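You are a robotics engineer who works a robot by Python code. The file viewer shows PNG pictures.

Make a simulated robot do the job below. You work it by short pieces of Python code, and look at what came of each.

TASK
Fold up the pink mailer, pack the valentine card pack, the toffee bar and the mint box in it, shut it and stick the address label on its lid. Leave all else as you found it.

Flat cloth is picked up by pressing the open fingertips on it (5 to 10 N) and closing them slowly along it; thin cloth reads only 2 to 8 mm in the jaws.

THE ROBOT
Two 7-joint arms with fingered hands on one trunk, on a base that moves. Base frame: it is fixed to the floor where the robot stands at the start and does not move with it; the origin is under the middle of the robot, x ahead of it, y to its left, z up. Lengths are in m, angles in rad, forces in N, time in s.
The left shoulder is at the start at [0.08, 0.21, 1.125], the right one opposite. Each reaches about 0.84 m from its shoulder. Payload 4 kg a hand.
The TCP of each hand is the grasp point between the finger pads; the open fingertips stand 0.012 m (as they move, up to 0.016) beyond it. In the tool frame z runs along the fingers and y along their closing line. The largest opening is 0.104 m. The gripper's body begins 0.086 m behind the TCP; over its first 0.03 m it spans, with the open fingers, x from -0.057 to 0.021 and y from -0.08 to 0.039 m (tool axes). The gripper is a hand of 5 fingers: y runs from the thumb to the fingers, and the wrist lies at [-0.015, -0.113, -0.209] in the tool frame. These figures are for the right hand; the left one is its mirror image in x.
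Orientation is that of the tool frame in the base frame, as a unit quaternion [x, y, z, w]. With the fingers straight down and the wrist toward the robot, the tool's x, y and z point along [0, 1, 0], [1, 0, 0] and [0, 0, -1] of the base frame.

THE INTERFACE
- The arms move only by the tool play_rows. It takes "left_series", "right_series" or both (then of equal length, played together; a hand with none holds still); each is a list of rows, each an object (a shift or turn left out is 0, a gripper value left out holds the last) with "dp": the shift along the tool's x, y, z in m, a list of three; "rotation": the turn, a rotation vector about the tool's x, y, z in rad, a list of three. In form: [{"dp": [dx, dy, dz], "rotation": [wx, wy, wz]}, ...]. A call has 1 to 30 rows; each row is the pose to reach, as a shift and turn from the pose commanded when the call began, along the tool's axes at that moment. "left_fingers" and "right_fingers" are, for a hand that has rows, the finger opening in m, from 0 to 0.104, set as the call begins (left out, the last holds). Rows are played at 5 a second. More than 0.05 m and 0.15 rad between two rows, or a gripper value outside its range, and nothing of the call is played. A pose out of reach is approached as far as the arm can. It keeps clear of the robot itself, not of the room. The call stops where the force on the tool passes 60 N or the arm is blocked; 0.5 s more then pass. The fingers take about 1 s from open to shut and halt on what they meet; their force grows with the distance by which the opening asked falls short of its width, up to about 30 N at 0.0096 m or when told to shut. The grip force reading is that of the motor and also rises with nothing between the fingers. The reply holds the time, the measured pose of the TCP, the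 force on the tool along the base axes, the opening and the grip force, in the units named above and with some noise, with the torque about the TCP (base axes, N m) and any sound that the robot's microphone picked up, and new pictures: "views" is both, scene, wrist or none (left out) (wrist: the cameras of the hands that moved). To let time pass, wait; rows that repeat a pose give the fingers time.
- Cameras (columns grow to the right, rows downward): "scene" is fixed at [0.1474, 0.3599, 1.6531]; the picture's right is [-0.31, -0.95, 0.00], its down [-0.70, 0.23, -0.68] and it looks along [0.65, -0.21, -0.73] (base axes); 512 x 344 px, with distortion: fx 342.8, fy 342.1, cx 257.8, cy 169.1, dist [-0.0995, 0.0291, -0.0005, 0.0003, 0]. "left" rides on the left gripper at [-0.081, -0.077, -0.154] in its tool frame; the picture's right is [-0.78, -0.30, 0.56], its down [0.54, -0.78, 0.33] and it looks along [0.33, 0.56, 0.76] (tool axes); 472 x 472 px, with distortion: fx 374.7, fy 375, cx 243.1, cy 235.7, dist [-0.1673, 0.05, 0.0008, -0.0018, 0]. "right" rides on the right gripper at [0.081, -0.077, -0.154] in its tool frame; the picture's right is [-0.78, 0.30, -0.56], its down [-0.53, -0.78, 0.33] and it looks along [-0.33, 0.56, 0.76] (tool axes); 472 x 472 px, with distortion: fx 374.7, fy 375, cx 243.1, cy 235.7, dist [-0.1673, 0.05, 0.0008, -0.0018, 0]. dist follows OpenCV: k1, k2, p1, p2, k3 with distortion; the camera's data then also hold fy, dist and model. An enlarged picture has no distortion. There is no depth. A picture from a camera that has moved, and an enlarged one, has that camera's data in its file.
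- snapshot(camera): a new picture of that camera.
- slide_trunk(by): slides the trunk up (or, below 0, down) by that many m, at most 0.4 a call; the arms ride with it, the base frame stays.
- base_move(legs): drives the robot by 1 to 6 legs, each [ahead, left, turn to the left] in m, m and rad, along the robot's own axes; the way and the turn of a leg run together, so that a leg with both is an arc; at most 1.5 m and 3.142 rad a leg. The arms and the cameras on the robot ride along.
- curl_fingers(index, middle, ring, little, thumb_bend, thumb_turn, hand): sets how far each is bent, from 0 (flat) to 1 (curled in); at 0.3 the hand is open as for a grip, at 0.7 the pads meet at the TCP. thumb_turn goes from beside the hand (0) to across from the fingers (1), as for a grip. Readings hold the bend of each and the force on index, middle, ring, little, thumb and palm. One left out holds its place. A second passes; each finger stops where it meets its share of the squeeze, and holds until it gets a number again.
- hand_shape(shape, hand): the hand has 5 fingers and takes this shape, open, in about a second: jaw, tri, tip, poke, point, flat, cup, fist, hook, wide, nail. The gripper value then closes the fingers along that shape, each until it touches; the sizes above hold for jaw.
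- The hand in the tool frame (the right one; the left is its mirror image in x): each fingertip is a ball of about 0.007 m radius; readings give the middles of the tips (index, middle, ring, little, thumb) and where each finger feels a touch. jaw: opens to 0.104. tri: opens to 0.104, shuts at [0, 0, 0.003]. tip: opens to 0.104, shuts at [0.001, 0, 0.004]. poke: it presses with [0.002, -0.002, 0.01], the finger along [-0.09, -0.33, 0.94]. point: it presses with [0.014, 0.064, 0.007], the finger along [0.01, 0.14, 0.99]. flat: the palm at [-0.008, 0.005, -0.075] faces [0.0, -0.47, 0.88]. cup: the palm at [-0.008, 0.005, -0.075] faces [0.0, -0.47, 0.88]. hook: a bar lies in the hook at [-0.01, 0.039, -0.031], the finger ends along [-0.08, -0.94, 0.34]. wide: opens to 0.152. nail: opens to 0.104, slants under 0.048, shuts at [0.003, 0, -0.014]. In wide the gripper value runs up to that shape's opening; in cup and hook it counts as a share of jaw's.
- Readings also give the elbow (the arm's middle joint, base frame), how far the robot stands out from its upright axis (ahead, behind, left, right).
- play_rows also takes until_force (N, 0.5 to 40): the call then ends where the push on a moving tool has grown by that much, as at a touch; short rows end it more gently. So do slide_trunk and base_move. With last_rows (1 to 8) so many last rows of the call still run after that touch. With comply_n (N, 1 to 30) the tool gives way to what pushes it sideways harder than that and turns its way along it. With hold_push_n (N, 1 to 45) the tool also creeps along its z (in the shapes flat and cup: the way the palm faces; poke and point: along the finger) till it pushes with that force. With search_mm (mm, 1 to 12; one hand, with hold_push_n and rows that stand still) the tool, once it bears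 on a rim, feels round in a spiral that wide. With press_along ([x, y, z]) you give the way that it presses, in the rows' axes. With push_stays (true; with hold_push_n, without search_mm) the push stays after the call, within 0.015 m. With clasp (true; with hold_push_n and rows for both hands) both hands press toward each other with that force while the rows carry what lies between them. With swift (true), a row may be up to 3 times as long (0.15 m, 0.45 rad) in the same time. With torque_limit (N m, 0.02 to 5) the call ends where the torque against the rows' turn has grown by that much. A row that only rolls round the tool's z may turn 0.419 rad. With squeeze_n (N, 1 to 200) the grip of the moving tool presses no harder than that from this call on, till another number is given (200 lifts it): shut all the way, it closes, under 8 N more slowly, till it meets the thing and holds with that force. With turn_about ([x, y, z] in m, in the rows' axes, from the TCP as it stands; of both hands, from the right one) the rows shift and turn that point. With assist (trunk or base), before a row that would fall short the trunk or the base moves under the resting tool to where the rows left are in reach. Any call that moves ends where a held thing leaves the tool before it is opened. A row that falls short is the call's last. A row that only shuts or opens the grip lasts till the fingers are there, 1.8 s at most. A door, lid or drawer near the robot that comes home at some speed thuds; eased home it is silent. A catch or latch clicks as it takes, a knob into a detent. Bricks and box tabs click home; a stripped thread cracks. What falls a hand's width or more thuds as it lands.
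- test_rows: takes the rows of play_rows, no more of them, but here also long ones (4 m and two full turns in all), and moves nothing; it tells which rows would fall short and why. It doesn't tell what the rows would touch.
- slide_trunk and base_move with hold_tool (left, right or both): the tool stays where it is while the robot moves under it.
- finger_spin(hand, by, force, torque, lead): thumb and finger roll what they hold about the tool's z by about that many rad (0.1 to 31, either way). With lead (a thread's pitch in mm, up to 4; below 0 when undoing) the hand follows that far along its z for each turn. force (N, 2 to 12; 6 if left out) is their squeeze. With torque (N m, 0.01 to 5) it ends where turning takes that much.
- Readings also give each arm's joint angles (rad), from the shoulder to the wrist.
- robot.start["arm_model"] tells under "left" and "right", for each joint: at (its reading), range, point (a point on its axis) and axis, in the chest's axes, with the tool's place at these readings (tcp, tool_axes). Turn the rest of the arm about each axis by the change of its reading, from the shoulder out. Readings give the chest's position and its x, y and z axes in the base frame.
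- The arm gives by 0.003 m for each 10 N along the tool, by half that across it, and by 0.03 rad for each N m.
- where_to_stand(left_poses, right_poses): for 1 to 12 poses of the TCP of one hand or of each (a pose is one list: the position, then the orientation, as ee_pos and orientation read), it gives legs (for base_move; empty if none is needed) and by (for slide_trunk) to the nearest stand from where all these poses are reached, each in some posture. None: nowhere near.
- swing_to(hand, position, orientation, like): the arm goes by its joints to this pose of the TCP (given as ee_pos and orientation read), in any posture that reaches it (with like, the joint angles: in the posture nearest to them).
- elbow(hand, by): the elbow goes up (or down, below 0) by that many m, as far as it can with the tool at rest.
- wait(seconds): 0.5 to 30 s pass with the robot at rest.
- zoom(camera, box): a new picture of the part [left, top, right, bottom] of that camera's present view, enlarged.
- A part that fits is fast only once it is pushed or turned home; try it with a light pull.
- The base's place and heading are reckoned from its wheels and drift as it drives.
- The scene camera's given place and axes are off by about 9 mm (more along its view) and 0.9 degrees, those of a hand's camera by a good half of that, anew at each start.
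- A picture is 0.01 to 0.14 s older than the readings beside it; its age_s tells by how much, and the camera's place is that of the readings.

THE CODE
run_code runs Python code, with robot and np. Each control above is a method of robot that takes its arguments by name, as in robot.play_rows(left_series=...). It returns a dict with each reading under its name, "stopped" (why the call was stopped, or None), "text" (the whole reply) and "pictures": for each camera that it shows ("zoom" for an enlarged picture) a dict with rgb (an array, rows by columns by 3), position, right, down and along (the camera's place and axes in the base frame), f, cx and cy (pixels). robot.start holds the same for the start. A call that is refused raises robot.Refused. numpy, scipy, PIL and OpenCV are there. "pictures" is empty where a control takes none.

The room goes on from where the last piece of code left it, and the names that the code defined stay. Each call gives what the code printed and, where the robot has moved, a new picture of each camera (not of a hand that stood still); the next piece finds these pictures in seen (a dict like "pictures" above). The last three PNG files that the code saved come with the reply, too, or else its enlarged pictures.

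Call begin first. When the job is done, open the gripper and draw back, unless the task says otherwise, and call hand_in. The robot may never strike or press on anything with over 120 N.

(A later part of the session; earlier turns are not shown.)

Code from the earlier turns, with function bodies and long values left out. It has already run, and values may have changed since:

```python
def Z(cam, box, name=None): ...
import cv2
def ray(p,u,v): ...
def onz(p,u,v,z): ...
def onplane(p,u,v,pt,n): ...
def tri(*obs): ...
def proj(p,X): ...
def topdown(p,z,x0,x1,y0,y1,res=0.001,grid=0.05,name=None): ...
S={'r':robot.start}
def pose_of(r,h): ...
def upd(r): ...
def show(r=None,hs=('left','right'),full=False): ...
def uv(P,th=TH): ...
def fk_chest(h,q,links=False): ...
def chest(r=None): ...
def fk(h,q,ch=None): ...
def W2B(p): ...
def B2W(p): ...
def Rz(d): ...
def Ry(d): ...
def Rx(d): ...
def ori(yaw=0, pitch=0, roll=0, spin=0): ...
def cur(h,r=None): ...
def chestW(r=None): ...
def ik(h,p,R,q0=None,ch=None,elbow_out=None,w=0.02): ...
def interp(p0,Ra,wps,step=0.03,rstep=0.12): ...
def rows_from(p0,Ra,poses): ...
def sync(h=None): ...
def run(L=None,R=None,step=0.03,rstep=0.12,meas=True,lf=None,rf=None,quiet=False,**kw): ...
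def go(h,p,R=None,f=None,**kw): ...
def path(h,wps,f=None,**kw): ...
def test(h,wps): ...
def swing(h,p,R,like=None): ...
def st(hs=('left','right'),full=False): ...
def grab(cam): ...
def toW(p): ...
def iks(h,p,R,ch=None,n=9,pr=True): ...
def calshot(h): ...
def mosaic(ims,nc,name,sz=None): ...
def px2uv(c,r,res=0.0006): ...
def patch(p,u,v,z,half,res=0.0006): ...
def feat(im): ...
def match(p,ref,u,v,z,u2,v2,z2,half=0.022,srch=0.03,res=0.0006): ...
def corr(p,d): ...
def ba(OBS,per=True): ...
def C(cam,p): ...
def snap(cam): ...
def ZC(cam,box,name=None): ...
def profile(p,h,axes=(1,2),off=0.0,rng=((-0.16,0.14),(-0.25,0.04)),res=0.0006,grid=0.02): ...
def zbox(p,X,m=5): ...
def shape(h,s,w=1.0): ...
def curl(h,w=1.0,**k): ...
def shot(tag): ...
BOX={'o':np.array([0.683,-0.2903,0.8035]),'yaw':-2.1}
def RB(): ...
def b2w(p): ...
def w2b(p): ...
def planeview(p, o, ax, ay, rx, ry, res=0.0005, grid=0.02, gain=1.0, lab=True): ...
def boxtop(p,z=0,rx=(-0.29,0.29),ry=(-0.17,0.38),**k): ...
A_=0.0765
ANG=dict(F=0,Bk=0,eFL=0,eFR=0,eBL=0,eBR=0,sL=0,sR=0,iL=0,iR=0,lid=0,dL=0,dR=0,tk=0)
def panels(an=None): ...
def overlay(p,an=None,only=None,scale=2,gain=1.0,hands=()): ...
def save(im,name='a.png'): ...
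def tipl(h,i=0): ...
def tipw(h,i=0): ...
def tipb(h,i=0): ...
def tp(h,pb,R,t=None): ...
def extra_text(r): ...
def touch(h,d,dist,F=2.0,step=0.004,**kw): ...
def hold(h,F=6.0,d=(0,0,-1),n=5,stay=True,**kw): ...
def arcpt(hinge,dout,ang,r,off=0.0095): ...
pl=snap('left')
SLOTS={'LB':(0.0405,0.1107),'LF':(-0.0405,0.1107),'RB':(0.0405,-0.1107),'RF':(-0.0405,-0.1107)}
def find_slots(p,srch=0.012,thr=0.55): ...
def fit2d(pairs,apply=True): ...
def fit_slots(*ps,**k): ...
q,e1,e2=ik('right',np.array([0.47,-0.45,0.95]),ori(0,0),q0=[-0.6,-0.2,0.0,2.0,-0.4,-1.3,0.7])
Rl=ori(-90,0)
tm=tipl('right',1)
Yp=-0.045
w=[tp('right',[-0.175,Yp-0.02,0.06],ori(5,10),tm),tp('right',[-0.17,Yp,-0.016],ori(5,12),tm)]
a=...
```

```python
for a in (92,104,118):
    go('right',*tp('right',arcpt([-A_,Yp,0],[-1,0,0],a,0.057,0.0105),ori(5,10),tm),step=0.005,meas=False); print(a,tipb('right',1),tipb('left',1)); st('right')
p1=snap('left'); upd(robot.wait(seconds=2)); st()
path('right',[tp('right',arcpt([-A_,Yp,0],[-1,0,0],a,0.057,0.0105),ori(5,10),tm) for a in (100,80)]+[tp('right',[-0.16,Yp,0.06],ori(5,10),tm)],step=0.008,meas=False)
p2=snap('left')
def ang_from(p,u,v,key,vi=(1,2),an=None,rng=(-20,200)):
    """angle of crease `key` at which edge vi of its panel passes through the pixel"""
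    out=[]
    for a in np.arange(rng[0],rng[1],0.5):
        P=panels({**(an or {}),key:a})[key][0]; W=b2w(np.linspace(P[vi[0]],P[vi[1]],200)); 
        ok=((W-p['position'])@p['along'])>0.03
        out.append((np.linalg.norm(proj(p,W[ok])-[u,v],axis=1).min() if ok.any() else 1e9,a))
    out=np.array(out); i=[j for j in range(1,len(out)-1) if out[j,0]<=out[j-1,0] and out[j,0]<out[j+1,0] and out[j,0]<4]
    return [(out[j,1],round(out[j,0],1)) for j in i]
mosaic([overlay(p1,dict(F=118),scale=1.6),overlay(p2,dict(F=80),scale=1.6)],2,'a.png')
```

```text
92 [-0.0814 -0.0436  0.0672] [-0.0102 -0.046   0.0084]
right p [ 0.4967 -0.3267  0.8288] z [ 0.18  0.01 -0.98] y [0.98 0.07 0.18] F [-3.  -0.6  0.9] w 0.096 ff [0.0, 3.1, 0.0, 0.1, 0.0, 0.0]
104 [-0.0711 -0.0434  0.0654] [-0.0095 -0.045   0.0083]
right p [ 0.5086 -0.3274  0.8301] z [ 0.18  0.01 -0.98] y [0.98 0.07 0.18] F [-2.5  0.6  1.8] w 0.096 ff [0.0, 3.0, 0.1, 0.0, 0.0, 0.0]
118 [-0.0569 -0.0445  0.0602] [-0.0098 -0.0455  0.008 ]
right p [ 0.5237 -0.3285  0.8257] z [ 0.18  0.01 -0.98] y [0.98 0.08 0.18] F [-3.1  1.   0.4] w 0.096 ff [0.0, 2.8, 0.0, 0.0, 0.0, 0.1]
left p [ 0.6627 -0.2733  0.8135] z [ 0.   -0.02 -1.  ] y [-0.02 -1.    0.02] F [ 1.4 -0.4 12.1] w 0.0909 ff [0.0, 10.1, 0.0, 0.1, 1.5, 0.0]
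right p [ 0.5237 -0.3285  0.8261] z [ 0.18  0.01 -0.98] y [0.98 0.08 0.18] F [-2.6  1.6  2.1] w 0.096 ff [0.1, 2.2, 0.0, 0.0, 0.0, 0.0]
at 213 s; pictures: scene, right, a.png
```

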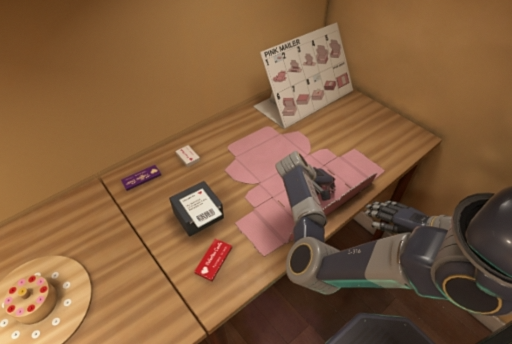

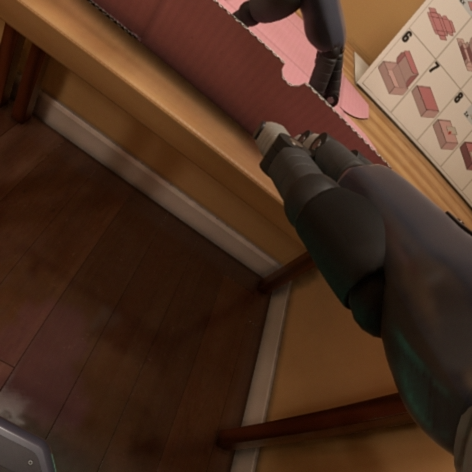

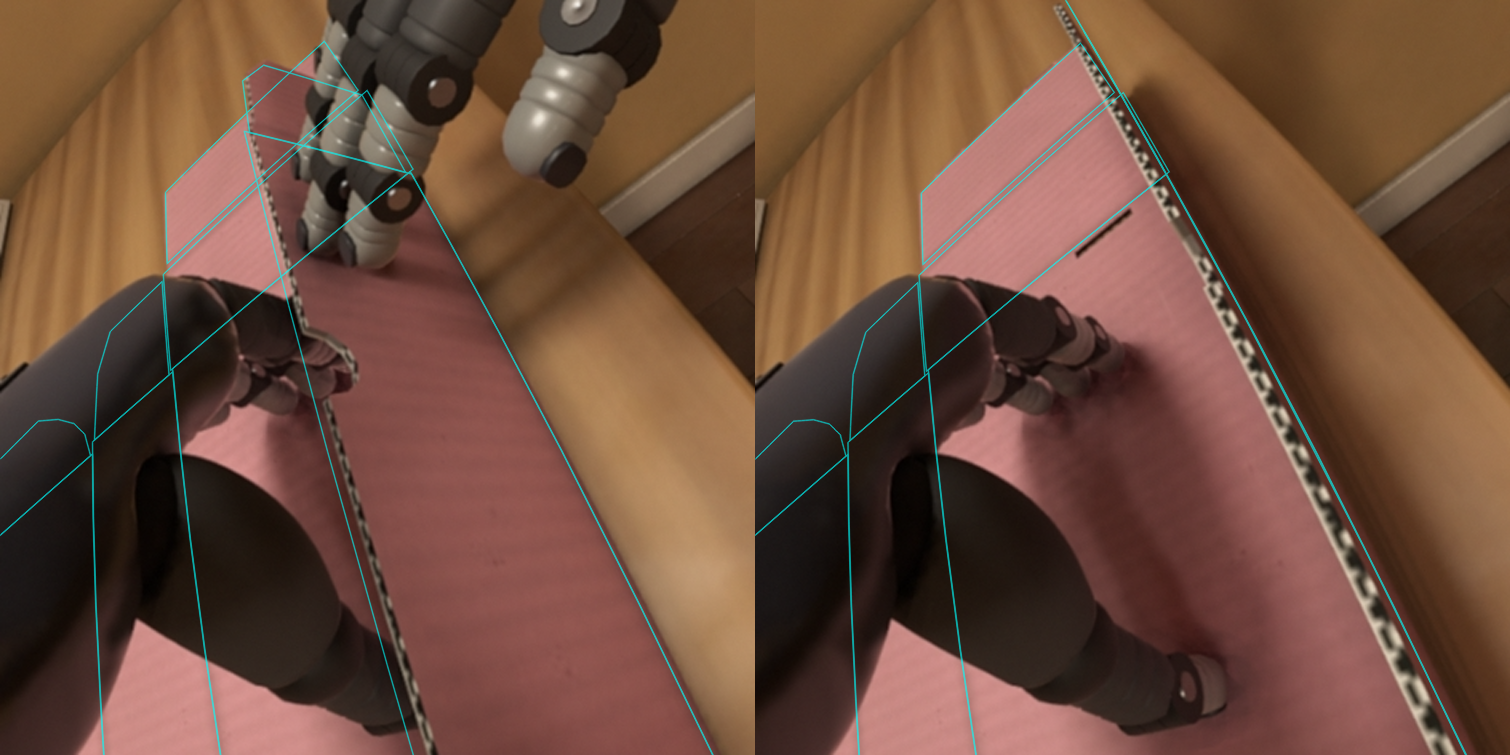

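```python
upd(robot.wait(seconds=10)); p3=snap('left')
mosaic([overlay(p2,dict(F=83),only=['F','base'],scale=1.6),overlay(p3,dict(F=83),only=['F','base'],scale=1.6)],2,'a.png')
MCPS=np.array([[0.008,0.031,-0.078],[-0.011,0.033,-0.077],[-0.029,0.029,-0.079],[-0.045,0.021,-0.083]])
THUMBS=[([0,-0.059,0.002],[0.002,-0.046,-0.05],[0,-0.055,-0.018]),([0,-0.03,0.004],[0.002,-0.039,-0.05],[0,-0.039,-0.016]),([0,-0.008,0.003],[0.002,-0.028,-0.048],[0,-0.02,-0.015]),
([0.017,0.03,-0.027],[0.008,-0.018,-0.05],[0.012,0.009,-0.028]),([0.003,-0.018,-0.016],[0.003,-0.042,-0.05],[0.003,-0.041,-0.02]),([0.041,0.056,-0.048],[0.03,0.008,-0.075],[0.038,0.036,-0.058]),
([0.106,-0.046,-0.09],[0.052,-0.036,-0.095],[0.085,-0.042,-0.092]),([0.008,0,-0.04],[0.008,-0.035,-0.05],[0.008,-0.015,-0.025])]
def hand_caps(h,tips=None,bend=None):
    tips=np.array(S['r'][h+'_fingertips'] if tips is None else tips,float).copy(); bend=S['r'][h+'_bend'] if bend is None else bend
    sg=1 if h=='right' else -1; tips[:,0]*=sg; C=[]
    C.append(('wrist',[-0.015,-0.113,-0.209],[-0.015,-0.113,-0.209],0.047)); C.append(('wrist2',[-0.015,-0.1,-0.19],[-0.015,-0.075,-0.157],0.038))
    for x in (0.006,-0.017,-0.041): C.append(('palm',[x,-0.042,-0.117],[x,0.024,-0.083],0.016))
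    C.append(('cam',[0.085,-0.083,-0.163],[0.085,-0.083,-0.163],0.022)); C.append(('cam',[0.015,-0.08,-0.165],[0.085,-0.083,-0.163],0.012))
    for i,nm in enumerate(('index','middle','ring','little')):
        t=tips[i]; m=MCPS[i]; phi=np.radians(np.interp(bend[i],[0,0.3,0.5,0.7,0.8,0.92,1.0],[47,0,-15,-25,-90,-150,-175]))
        if bend[i]<0.85 and t[2]<-0.009 and t[1]<0.045: phi=np.radians(-85)
        dip=t-0.018*np.array([0,np.sin(phi),np.cos(phi)]); l1,l2=(0.045,0.026) if i<3 else (0.037,0.021)
        d=dip-m; L=min(np.linalg.norm(d),l1+l2-1e-5); e=d/np.linalg.norm(d); a=(l1*l1-l2*l2+L*L)/(2*L); hh=np.sqrt(max(l1*l1-a*a,0))
        n=np.array([0,e[2],-e[1]]); n/=np.linalg.norm(n); pip=m+e*a+n*hh
        C+= [(nm+'1',m,pip,0.010),(nm+'2',pip,dip,0.0085),(nm+'3',dip,t,0.0072)]
    t=tips[4]; k=min(THUMBS,key=lambda x:np.linalg.norm(np.array(x[0])-t)); dl=t-np.array(k[0]); mc=np.array(k[1])+dl*0.45; ip=np.array(k[2])+dl*0.8
    C+=[('thumb1',[0.005,-0.03,-0.092],0.75*mc+0.25*np.array([0.005,-0.03,-0.092]),0.016),('thumb2',mc,ip,0.0105),('thumb3',ip,t,0.0078)]
    names=[];pts=[];rad=[]
    for nm,a,b,r in C:
        a=np.array(a,float); b=np.array(b,float); n=max(1,int(np.linalg.norm(b-a)/0.005)+1)
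        for p in np.linspace(a,b,n+1): names.append(nm); pts.append(p*[sg,1,1]); rad.append(r)
    return np.array(names),np.array(pts),np.array(rad)
def polydist(P,n,X,th=0.003):
    P=P-n*th/2; d=(X-P[0])@n; Q=X-np.outer(d,n); m=len(P); dist=np.full(len(X),1e9); side=[]
    for i in range(m):
        a,b=P[i],P[(i+1)%m]; e=b-a; t=np.clip((X-a)@e/(e@e),0,1); dist=np.minimum(dist,np.linalg.norm(X-a-np.outer(t,e),axis=1)); side.append(np.cross(e,Q-a)@n)
    side=np.array(side); ins=(side>=0).all(0)|(side<=0).all(0)
    return np.where(ins,np.abs(d),dist)-th/2
OBST={'dispenser':([0.79,-0.04,0.8],[0.96,0.11,0.895]),'card':([0.985,-0.88,0.8],[1.15,-0.41,1.12]),'wallR':([-1,-1.5,0],[2,-0.87,2]),'cards':([0.62,0.02,0.8],[0.76,0.17,0.82]),'table':([0.555,-0.88,0.76],[1.22,1.0,0.80])}
def clear(h,P,R,an=None,caps=None,other=True,thr=0.008,opose=None,ocaps=None):
    names,pts,rad=caps or hand_caps(h); W=P+pts@R.T; Xb=w2b(W); out=[]
    def rep(k,d):
        for g in sorted(set(names[d<thr])):
            out.append((k,str(g),round(float(d[names==g].min())*1000)))
    for k,(Q,n) in panels(an).items(): rep(k,polydist(Q,n,Xb)-rad)
    for k,(lo,hi) in OBST.items(): rep(k,np.linalg.norm(np.maximum(0,np.maximum(np.array(lo)-W,W-np.array(hi))),axis=1)-rad)
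    if other:
        o='left' if h=='right' else 'right'; n2,p2,r2=ocaps or hand_caps(o); P2,R2=opose or cur(o); W2=P2+p2@R2.T
        if opose is None:
            el=B2W(S['r'][o+'_elbow']); W2=np.vstack([W2,np.linspace(W2[0],el,20)]); r2=np.r_[r2,np.full(20,0.05)]
        rep('other',(np.linalg.norm(W[:,None]-W2[None],axis=2)-r2[None]).min(1)-rad)
    return out
print(clear('left',*cur('left'),dict(F=118))); print(clear('right',*cur('right'),dict(F=83)))
```

```text
[('base', 'index3', 2), ('base', 'middle3', 1), ('base', 'ring3', 5), ('base', 'thumb3', 0), ('F', 'index1', 4), ('F', 'thumb1', 4), ('table', 'index3', 5), ('table', 'middle3', 4), ('table', 'thumb3', 3)]
[]
at 225 s; pictures: scene, a.png
```

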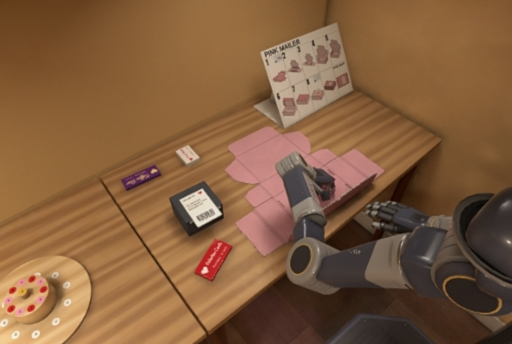

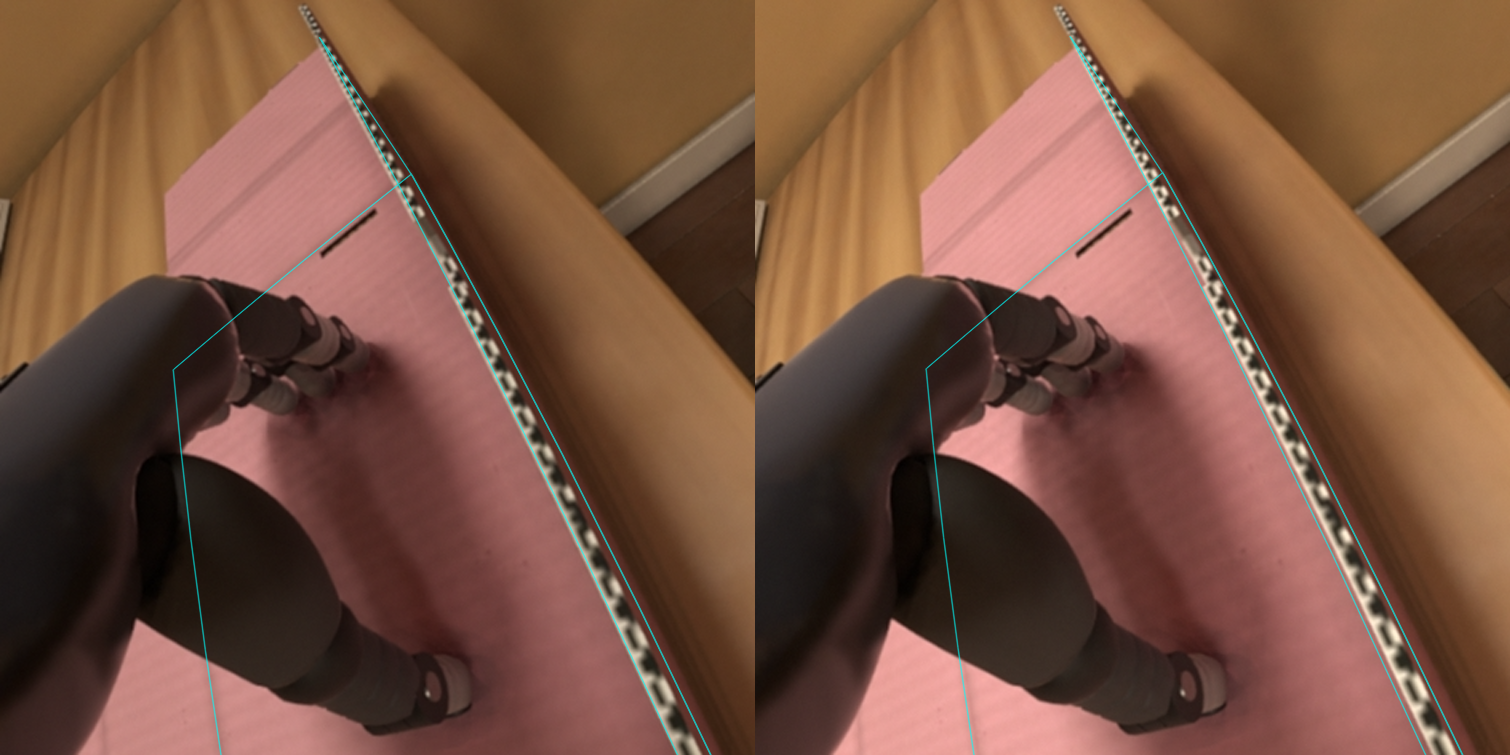

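```python
def lift(h,dz=0.03,step=0.01):
    P,R=cur(h); return go(h,P+[0,0,dz],R,step=step)
def press(h,pb,R,F=10,t=(0,0,0),z0=0.022):
    go(h,*tp(h,[pb[0],pb[1],z0],R,t)); touch(h,[0,0,-1],0.025,F=3,quiet=True); hold(h,F,n=6)
lift('left',0.015); press('left',[0.0,0.015],ori(-90,-1.5),12); st('left')
path('right',[tp('right',arcpt([-A_,Yp,0],[-1,0,0],a,0.055,0.0105),ori(5,8),tm) for a in (78,90,100,110,118,125)],step=0.006)
print(tipb('right',1)); st(); p1=snap('left'); upd(robot.wait(seconds=2))
path('right',[tp('right',arcpt([-A_,Yp,0],[-1,0,0],a,0.055,0.0105),ori(5,8),tm) for a in (100,80)]+[tp('right',[-0.13,Yp,0.06],ori(5,8),tm)],step=0.008,meas=False)
p2=snap('left'); fit_slots(p2)
mosaic([overlay(p1,dict(F=124),only=['F','base'],scale=1.6),overlay(p2,dict(F=90),only=['F','base'],scale=1.6)],2,'a.png')
```

```text
None 
left p [ 0.6843 -0.2736  0.8141] z [ 0.01  0.   -1.  ] y [-0.02 -1.   -0.  ] F [-1.4  4.8 12.6] w 0.094 ff [0.0, 12.6, 0.0, 0.1, 0.0, 0.0]
[-0.0523 -0.0447  0.0559]
left p [ 0.6847 -0.2755  0.8123] z [ 0.01 -0.   -1.  ] y [-0.02 -1.    0.  ] F [ 0.6  0.3 11.5] w 0.0945 ff [0.0, 12.2, 0.0, 0.0, 0.0, 0.1]
right p [ 0.5267 -0.3295  0.8247] z [ 0.15  0.01 -0.99] y [0.99 0.07 0.15] F [-3.6  0.7  0.7] w 0.096 ff [0.0, 3.3, 0.0, 0.0, 0.1, 0.1]
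{'RF': 0.96}
at 242 s; pictures: scene, right, left, a.png
```

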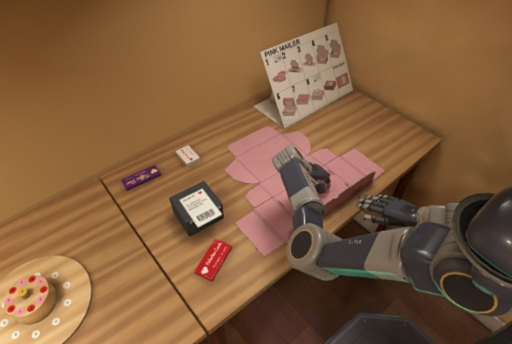

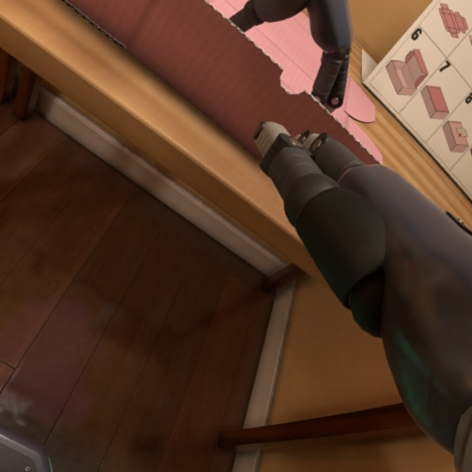

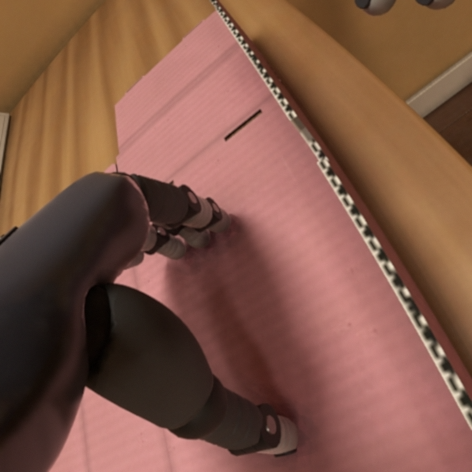

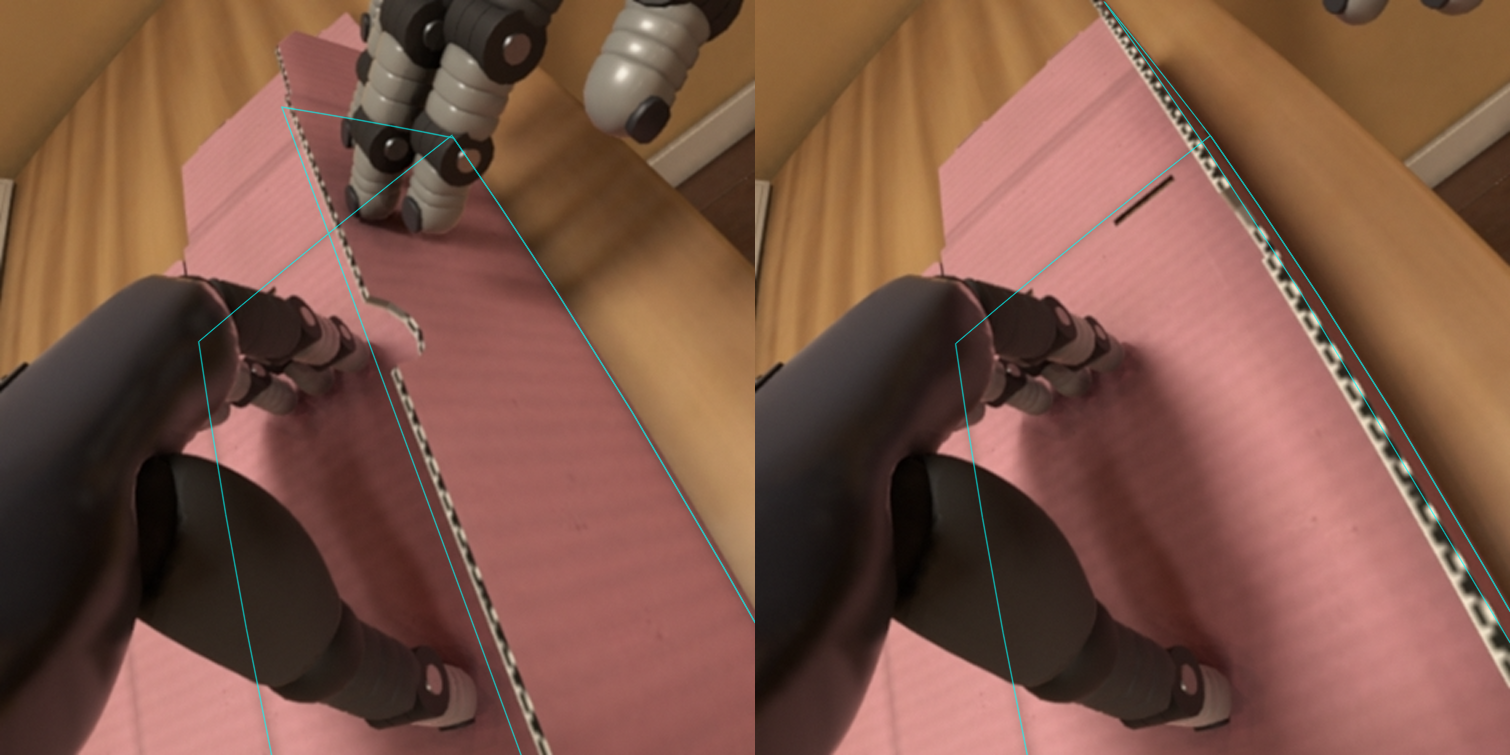

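```python
ANG['F']=90
def cpt(key,a,r,w,off=0.0095,an=None):
    """tip centre on outer face of panel key at fold angle a; r from its crease, w along the crease from vertex 0"""
    P,n=panels({**(an or {}),key:a})[key]; e=P[-1]-P[0]; e/=np.linalg.norm(e); d=(P[1]-P[0])-((P[1]-P[0])@e)*e; d/=np.linalg.norm(d)
    return P[0]+d*r+e*w-n*off
def ang_of(key,pb,off=0.009,an=None,near=90):
    best=[]
    for a in np.arange(near-60,near+60,0.5):
        P,n=panels({**(an or {}),key:a})[key]; best.append((abs((pb-P[0])@n+off),a))
    return min(best)[1]
IDX0={'right':np.array([0.0118,0.096,-0.0251]),'left':np.array([-0.0118,0.096,-0.0251])}
def stick(h): shape(h,'point',1.5); curl(h,index=0,w=1.0)
go('right',*tp('right',[-0.14,-0.17,0.10],ori(15,0),tm)); stick('right'); print(tipl('right'))
def ear_plan(h,key,angs,yaws,pitch=0,r=0.052,w=0.033):
    out=[]
    for a,yw in zip(angs,yaws):
        out.append(tp(h,cpt(key,a,r,w),ori(yw,pitch),IDX0[h])); print(a,cpt(key,a,r,w),clear(h,*out[-1],{key:a}))
    return out
angs=[-15,0,20,40,60,80,100,113]; w=ear_plan('right','eFR',angs,[15,15,25,40,55,70,85,90])
print(test('right',w))
```

```text
[ 0.0115  0.097  -0.0257]
-15 [-0.0991 -0.1628  0.036 ] [('eFR', 'index3', -2)]
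0 [-0.086 -0.167  0.036] [('eFR', 'index3', -2)]
20 [-0.0676 -0.1671  0.036 ] [('eFR', 'index3', -2)]
40 [-0.0504 -0.1609  0.036 ] [('eFR', 'index3', -2)]
60 [-0.0362 -0.1492  0.036 ] [('eFR', 'index3', -2)]
80 [-0.0269 -0.1334  0.036 ] [('eFR', 'index3', -2)]
100 [-0.0236 -0.1153  0.036 ] [('eFR', 'index3', -2)]
113 [-0.0249 -0.1034  0.036 ] [('eFR', 'index3', -2)]
every row is in reach
right fingertips at the last pose, as now bent (base frame): [[0.751, -0.142, 0.839], [0.804, -0.233, 0.873], [0.82, -0.23, 0.877], [0.832, -0.226, 0.881], [0.766, -0.205, 0.842]]
at 253 s; pictures: scene, right
```

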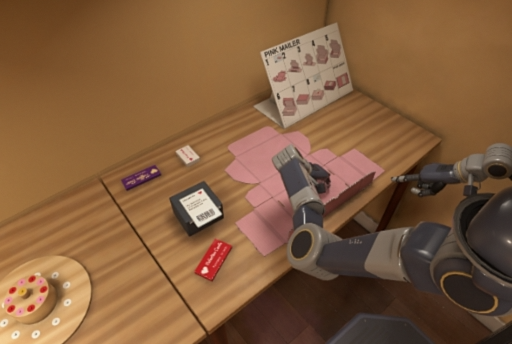

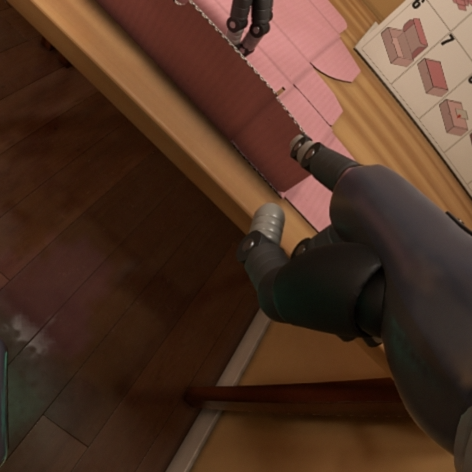

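```python
path('right',w[:1]); path('right',w[1:],step=0.006,rstep=0.1,meas=False)
print(tipb('right'),ang_of('eFR',tipb('right'))); st(); upd(robot.wait(seconds=1)); p1=snap('left')
path('right',[tp('right',cpt('eFR',a,0.052,0.033),ori(yw,0),IDX0['right']) for a,yw in ((90,85),(65,75))]+[tp('right',[-0.04,-0.19,0.06],ori(70,0),IDX0['right'])],step=0.01,meas=False)
p2=snap('left'); p3=snap('right')
mosaic([overlay(p1,dict(eFR=113),only=['F','base','eFR'],scale=1.4),overlay(p2,dict(eFR=83),only=['F','base','eFR'],scale=1.4),overlay(p3,dict(eFR=83),only=['F','base','eFR'],scale=1.4)],3,'a.png')
```

```text
[-0.0252 -0.0929  0.0484] 122.5
left p [ 0.6864 -0.2748  0.8145] z [ 0.01 -0.01 -1.  ] y [-0.01 -1.    0.01] F [-0.6  1.8 13.4] w 0.0945 ff [0.1, 13.3, 0.0, 0.0, 0.0, 0.0]
right p [ 0.6673 -0.4846  0.8155] z [-0.  0. -1.] y [0.02 1.   0.  ] F [0.4 0.4 0. ] w 0.0589 ff [0.9, 0.0, 0.1, 0.0, 0.1, 0.0]
at 272 s; pictures: scene, right, a.png
```

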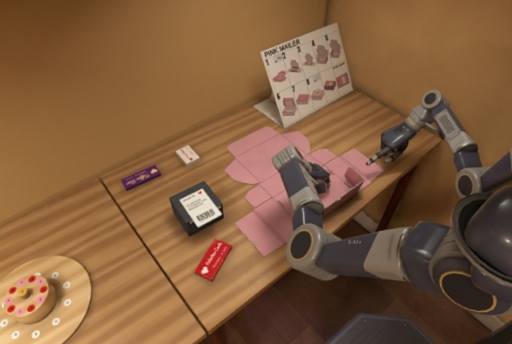

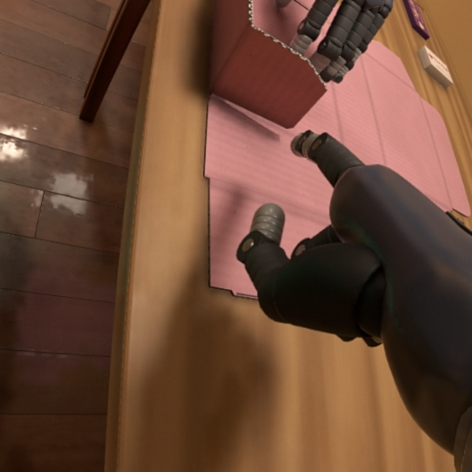

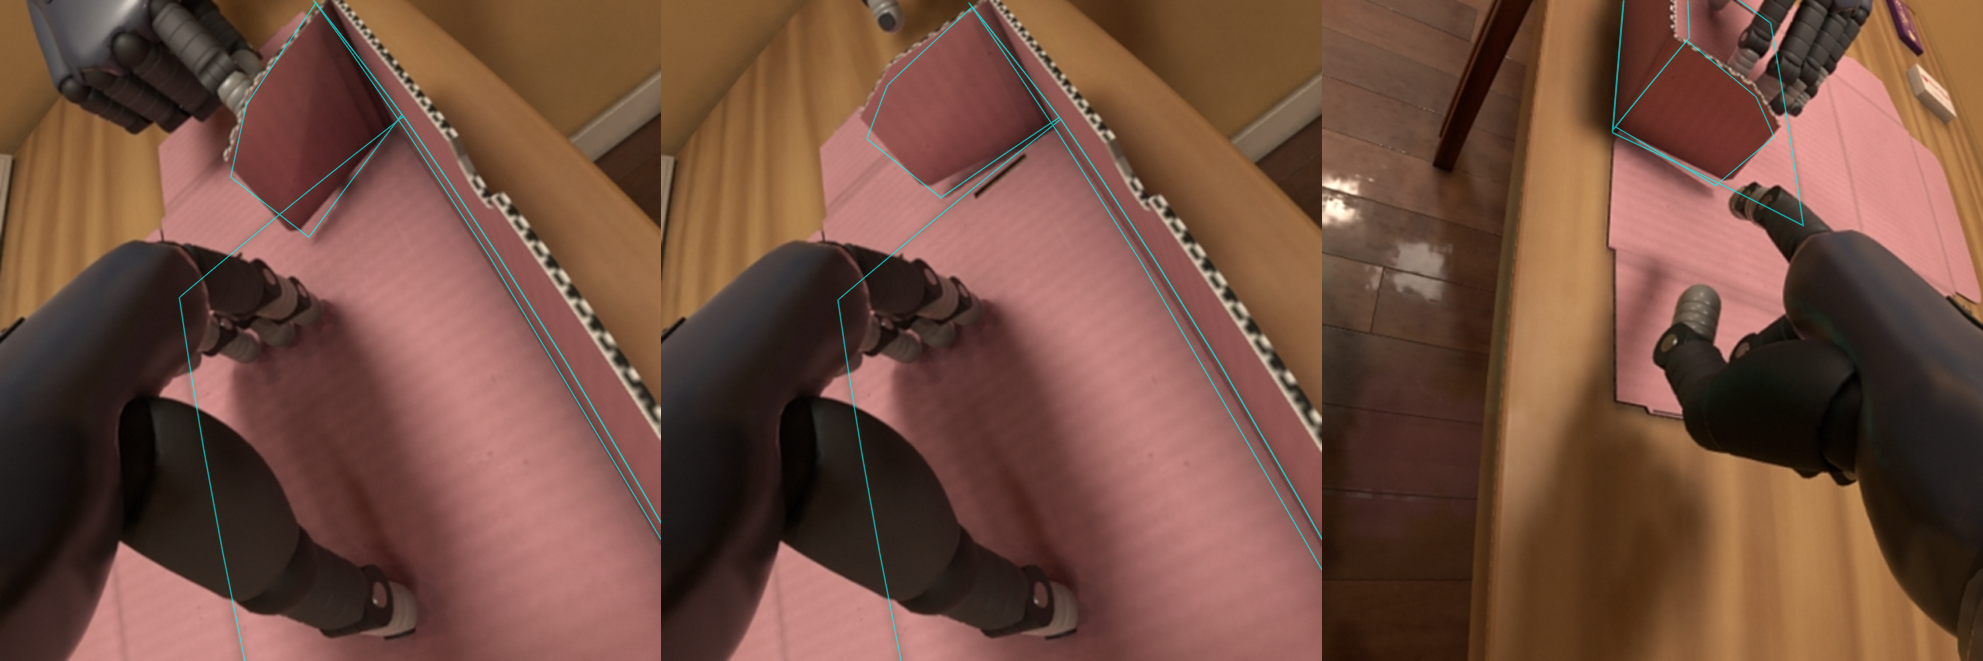

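```python
BOX['o'][2]=0.8015
_pd=polydist
def polydist(P,n,X,th=0.003): return _pd(P+n*th/2,n,X,th)
def find_slots(p,srch=0.012,thr=0.7):
    res=0.0005; out={}
    T=np.zeros((84,36),np.float32); T[11:73,14:22]=1; T=cv2.GaussianBlur(T,(0,0),1.5)
    for k,(x,y) in SLOTS.items():
        hx=0.021+srch; hy=0.009+srch
        im=planeview(p,b2w([x,y,0.0015]),-RB()[:,1],RB()[:,0],(-hy+res/2,hy),(-hx,hx-res/2),res=res,grid=0).astype(np.float32)
        f=-(im[...,2]+im[...,0]*0.3)
        m=cv2.matchTemplate(f,T,cv2.TM_CCOEFF_NORMED); _,s,_,(c,r)=cv2.minMaxLoc(m)
        if s>thr and im.max(2).min()>0: out[k]=(b2w([x-(r-(m.shape[0]-1)/2)*res,y-(c-(m.shape[1]-1)/2)*res,0]),s)
    return out
ANG.update(F=86,eFR=80)
pa=snap('left'); upd(robot.wait(seconds=20)); pb_=snap('left')
print(find_slots(pb_), w2b(find_slots(pb_)['RF'][0]))
mosaic([overlay(pa,only=['F','base','eFR'],scale=1.6),overlay(pb_,only=['F','base','eFR'],scale=1.6)],2,'a.png')
```

```text
{'RF': (array([ 0.643 , -0.3984,  0.8015]), 0.7597911357879639)} [-0.038  -0.1117  0.    ]
at 294 s; pictures: scene, a.png
```

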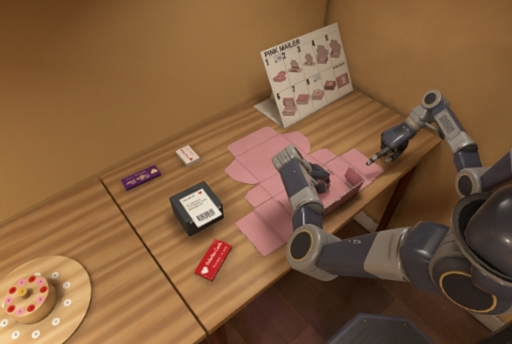

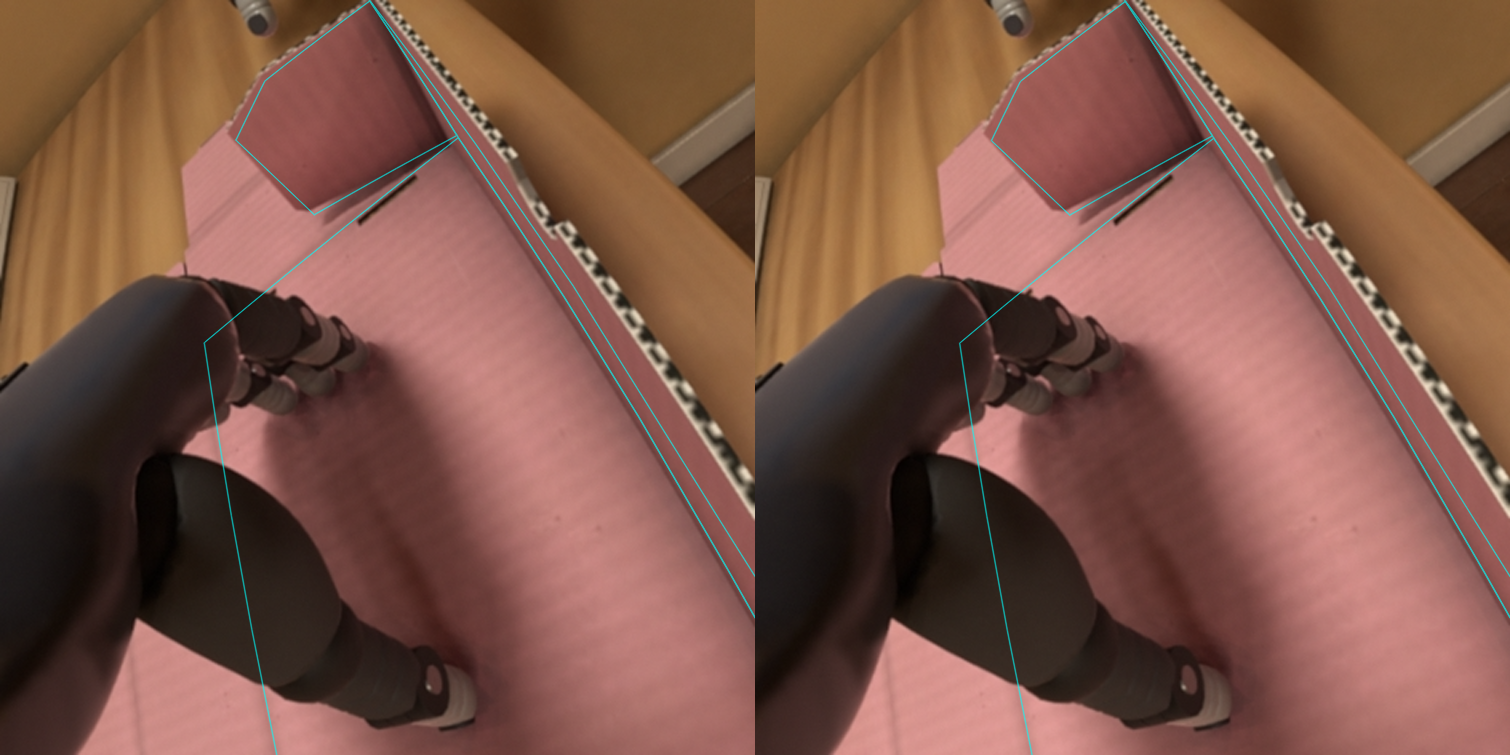

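```python
ANG.update(F=83,eFR=78)
lift('left',0.10,0.02); go('left',*tp('left',[-0.06,0.22,0.16],ori(-60,0),[0,0,0]))
go('right',*tp('right',[0.0,-0.15,0.16],ori(80,0),[0,0,0])); shape('right','jaw',1.0); stick('left')
pr=snap('right'); pl=snap('left'); fit_slots(pr,pl)
Rh=ori(90,1.0)
print(clear('right',*tp('right',[0.0,-0.02,0.012],Rh,[0,0,0])))
angs=[-20,0,20,40,60,80,100,113]; w=ear_plan('left','eFL',angs,[-35,-35,-35,-45,-55,-70,-85,-90])
print(test('left',w))
mosaic([overlay(pl,scale=1.6),overlay(pr,scale=1.6)],2,'a.png')
```

```text
{'LB': 0.97, 'LF': 0.94}
{'LB': 0.95, 'LF': 0.89, 'RB': 0.72}
box o [ 0.6833 -0.2855] yaw -0.41 res mm [0.4 0.1 0.5 0.1 0.6]
[('base', 'index3', 1), ('base', 'middle3', 1), ('base', 'ring3', 4), ('base', 'thumb3', -1), ('table', 'index3', 4), ('table', 'middle3', 4), ('table', 'ring3', 7), ('table', 'thumb3', 2)]
-20 [-0.1074  0.1606  0.0325] [('eFL', 'index2', 6), ('eFL', 'index3', 1)]
0 [-0.0903  0.167   0.0346] [('eFL', 'index3', 1)]
20 [-0.0721  0.1671  0.0368] [('eFL', 'index3', 1)]
40 [-0.0549  0.1609  0.0389] [('eFL', 'index3', 1)]
60 [-0.0409  0.1492  0.0406] [('eFL', 'index3', 1)]
80 [-0.0317  0.1334  0.0418] [('eFL', 'index3', 1)]
100 [-0.0284  0.1153  0.0422] [('eFL', 'index3', 1)]
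113 [-0.0297  0.1034  0.042 ] [('eFL', 'index3', 1)]
every row is in reach
left fingertips at the last pose, as now bent (base frame): [[0.678, 0.05, 0.842], [0.665, 0.155, 0.875], [0.678, 0.163, 0.88], [0.689, 0.167, 0.885], [0.651, 0.11, 0.845]]
at 310 s; pictures: scene, right, left, a.png
```

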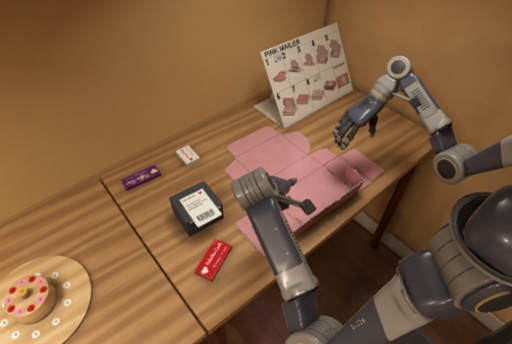

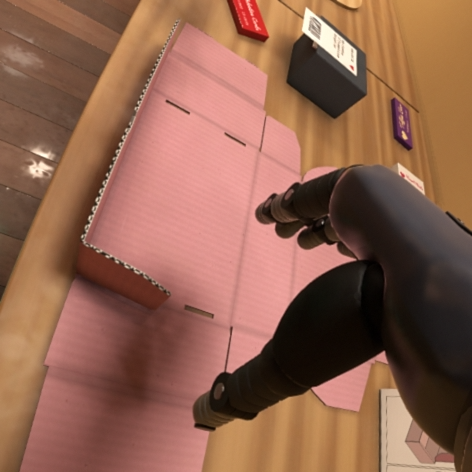

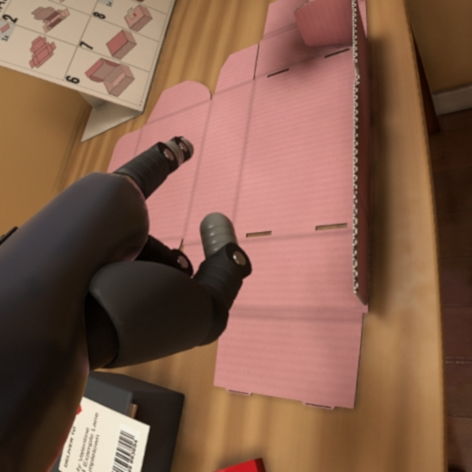

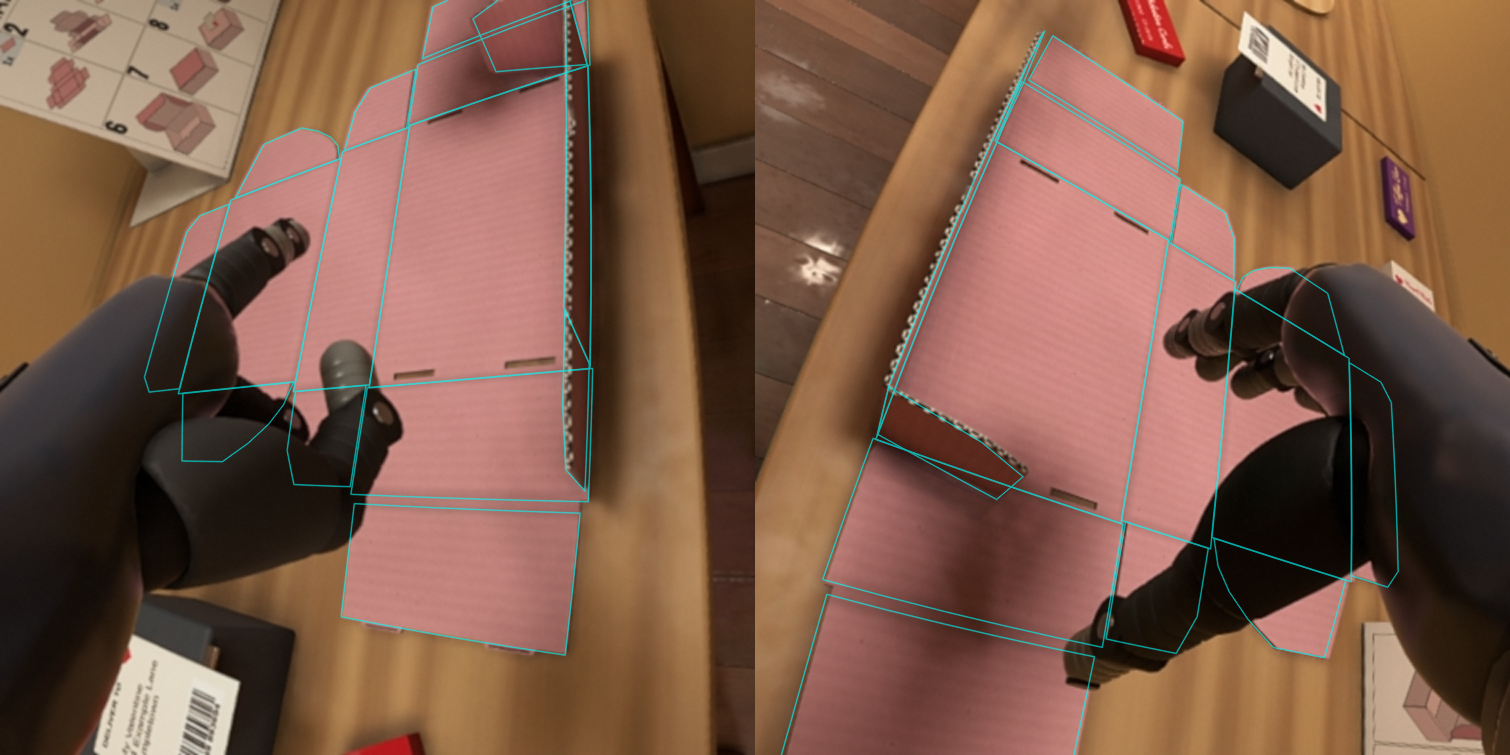

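```python
ANG.update(F=82,eFR=81)
go('right',*tp('right',[-0.03,-0.18,0.16],ori(80,0),[0,0,0]))
shape('left','jaw',1.0)
go('left',*tp('left',[0.01,0.04,0.12],ori(-90,-2),[0,0,0])); press('left',[0.01,0.04],ori(-90,-2),12); st('left')
ti=tipl('right',0)
w=[tp('right',cpt('eFR',81,0.047,0.09,-0.02),ori(81,0),ti)]
for a,off in ((81,-0.02),(70,-0.009),(50,-0.009),(30,-0.009),(10,-0.009),(-10,-0.009),(-28,-0.009)):
    w.append(tp('right',cpt('eFR',a,0.047,0.035,off),ori(max(a,-15),0),ti)); print(a,clear('right',*w[-1],{'eFR':a}))
print(clear('right',*w[0]),test('right',w))
```

```text
None 
left p [ 0.6975 -0.2449  0.8145] z [ 0.01  0.01 -1.  ] y [-0.01 -1.   -0.01] F [-0.8  2.3 11.8] w 0.0979 ff [0.0, 12.1, 0.1, 0.0, 0.1, 0.0]
81 []
70 [('eFR', 'index1', 7), ('eFR', 'index2', 0), ('eFR', 'index3', 0), ('eFR', 'middle2', 1), ('eFR', 'middle3', 1), ('eFR', 'ring2', 6), ('eFR', 'ring3', 5)]
50 [('eFR', 'index2', 1), ('eFR', 'index3', 0), ('eFR', 'middle2', 2), ('eFR', 'middle3', 1), ('eFR', 'ring2', 6), ('eFR', 'ring3', 5)]
30 [('eFR', 'index2', 1), ('eFR', 'index3', 0), ('eFR', 'middle2', 2), ('eFR', 'middle3', 1), ('eFR', 'ring2', 6), ('eFR', 'ring3', 5)]
10 [('eFR', 'index2', 1), ('eFR', 'index3', 0), ('eFR', 'middle2', 3), ('eFR', 'middle3', 1), ('eFR', 'ring2', 6), ('eFR', 'ring3', 5)]
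-10 [('eFR', 'index2', 1), ('eFR', 'index3', 0), ('eFR', 'middle2', 3), ('eFR', 'middle3', 1), ('eFR', 'ring2', 6), ('eFR', 'ring3', 5)]
-28 [('eFR', 'index2', 1), ('eFR', 'index3', 0), ('eFR', 'middle2', 6), ('eFR', 'middle3', 5)]
[] every row is in reach
right fingertips at the last pose, as now bent (base frame): [[0.703, -0.217, 0.838], [0.706, -0.234, 0.837], [0.707, -0.25, 0.84], [0.706, -0.266, 0.86], [0.587, -0.233, 0.839]]
at 320 s; pictures: scene, right, left
```

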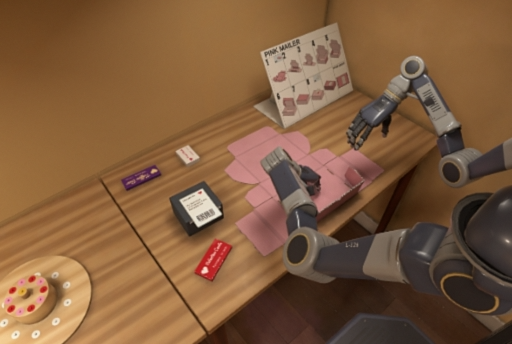

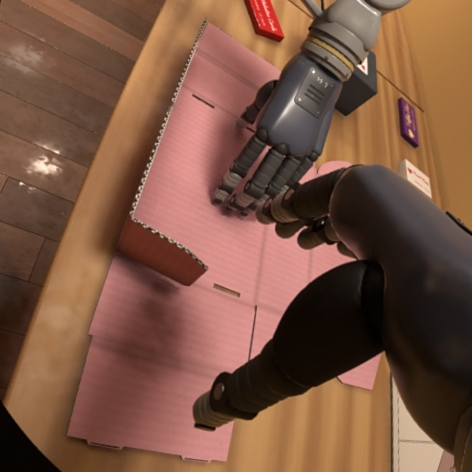

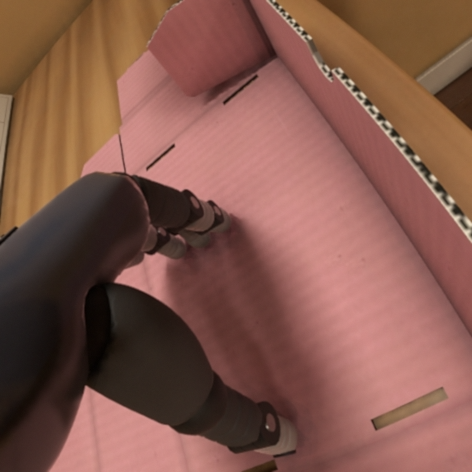

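```python
path('right',w[:2],step=0.02); path('right',w[2:],step=0.008,rstep=0.1,meas=False); st(); print(tipb('right'))
p1=snap('right')
path('right',[tp('right',cpt('eFR',20,0.047,0.035,-0.009),ori(0,0),ti),tp('right',cpt('eFR',20,0.047,0.11,-0.009),ori(0,0),ti)],step=0.015,meas=False)
p2=snap('right'); p3=snap('left')
mosaic([overlay(p1,dict(eFR=-28),only=['F','base','eFR'],scale=1.4),overlay(p2,dict(eFR=0),only=['F','base','eFR'],scale=1.4),overlay(p3,dict(eFR=0),only=['F','base','eFR'],scale=1.4)],3,'a.png')
```

```text
left p [ 0.697  -0.2452  0.8142] z [ 0.01  0.   -1.  ] y [-0.01 -1.   -0.  ] F [-3.   2.7 11.2] w 0.098 ff [0.0, 11.6, 0.1, 0.0, 0.0, 0.1]
right p [ 0.529  -0.4348  0.8424] z [ 0.01  0.   -1.  ] y [ 0.96 -0.26  0.  ] F [ 2.  -0.4  0.8] w 0.1034 ff [2.4, 0.0, 0.0, 0.0, 0.0, 0.0]
[-0.0952 -0.1596  0.0387]
at 329 s; pictures: scene, right, a.png
```

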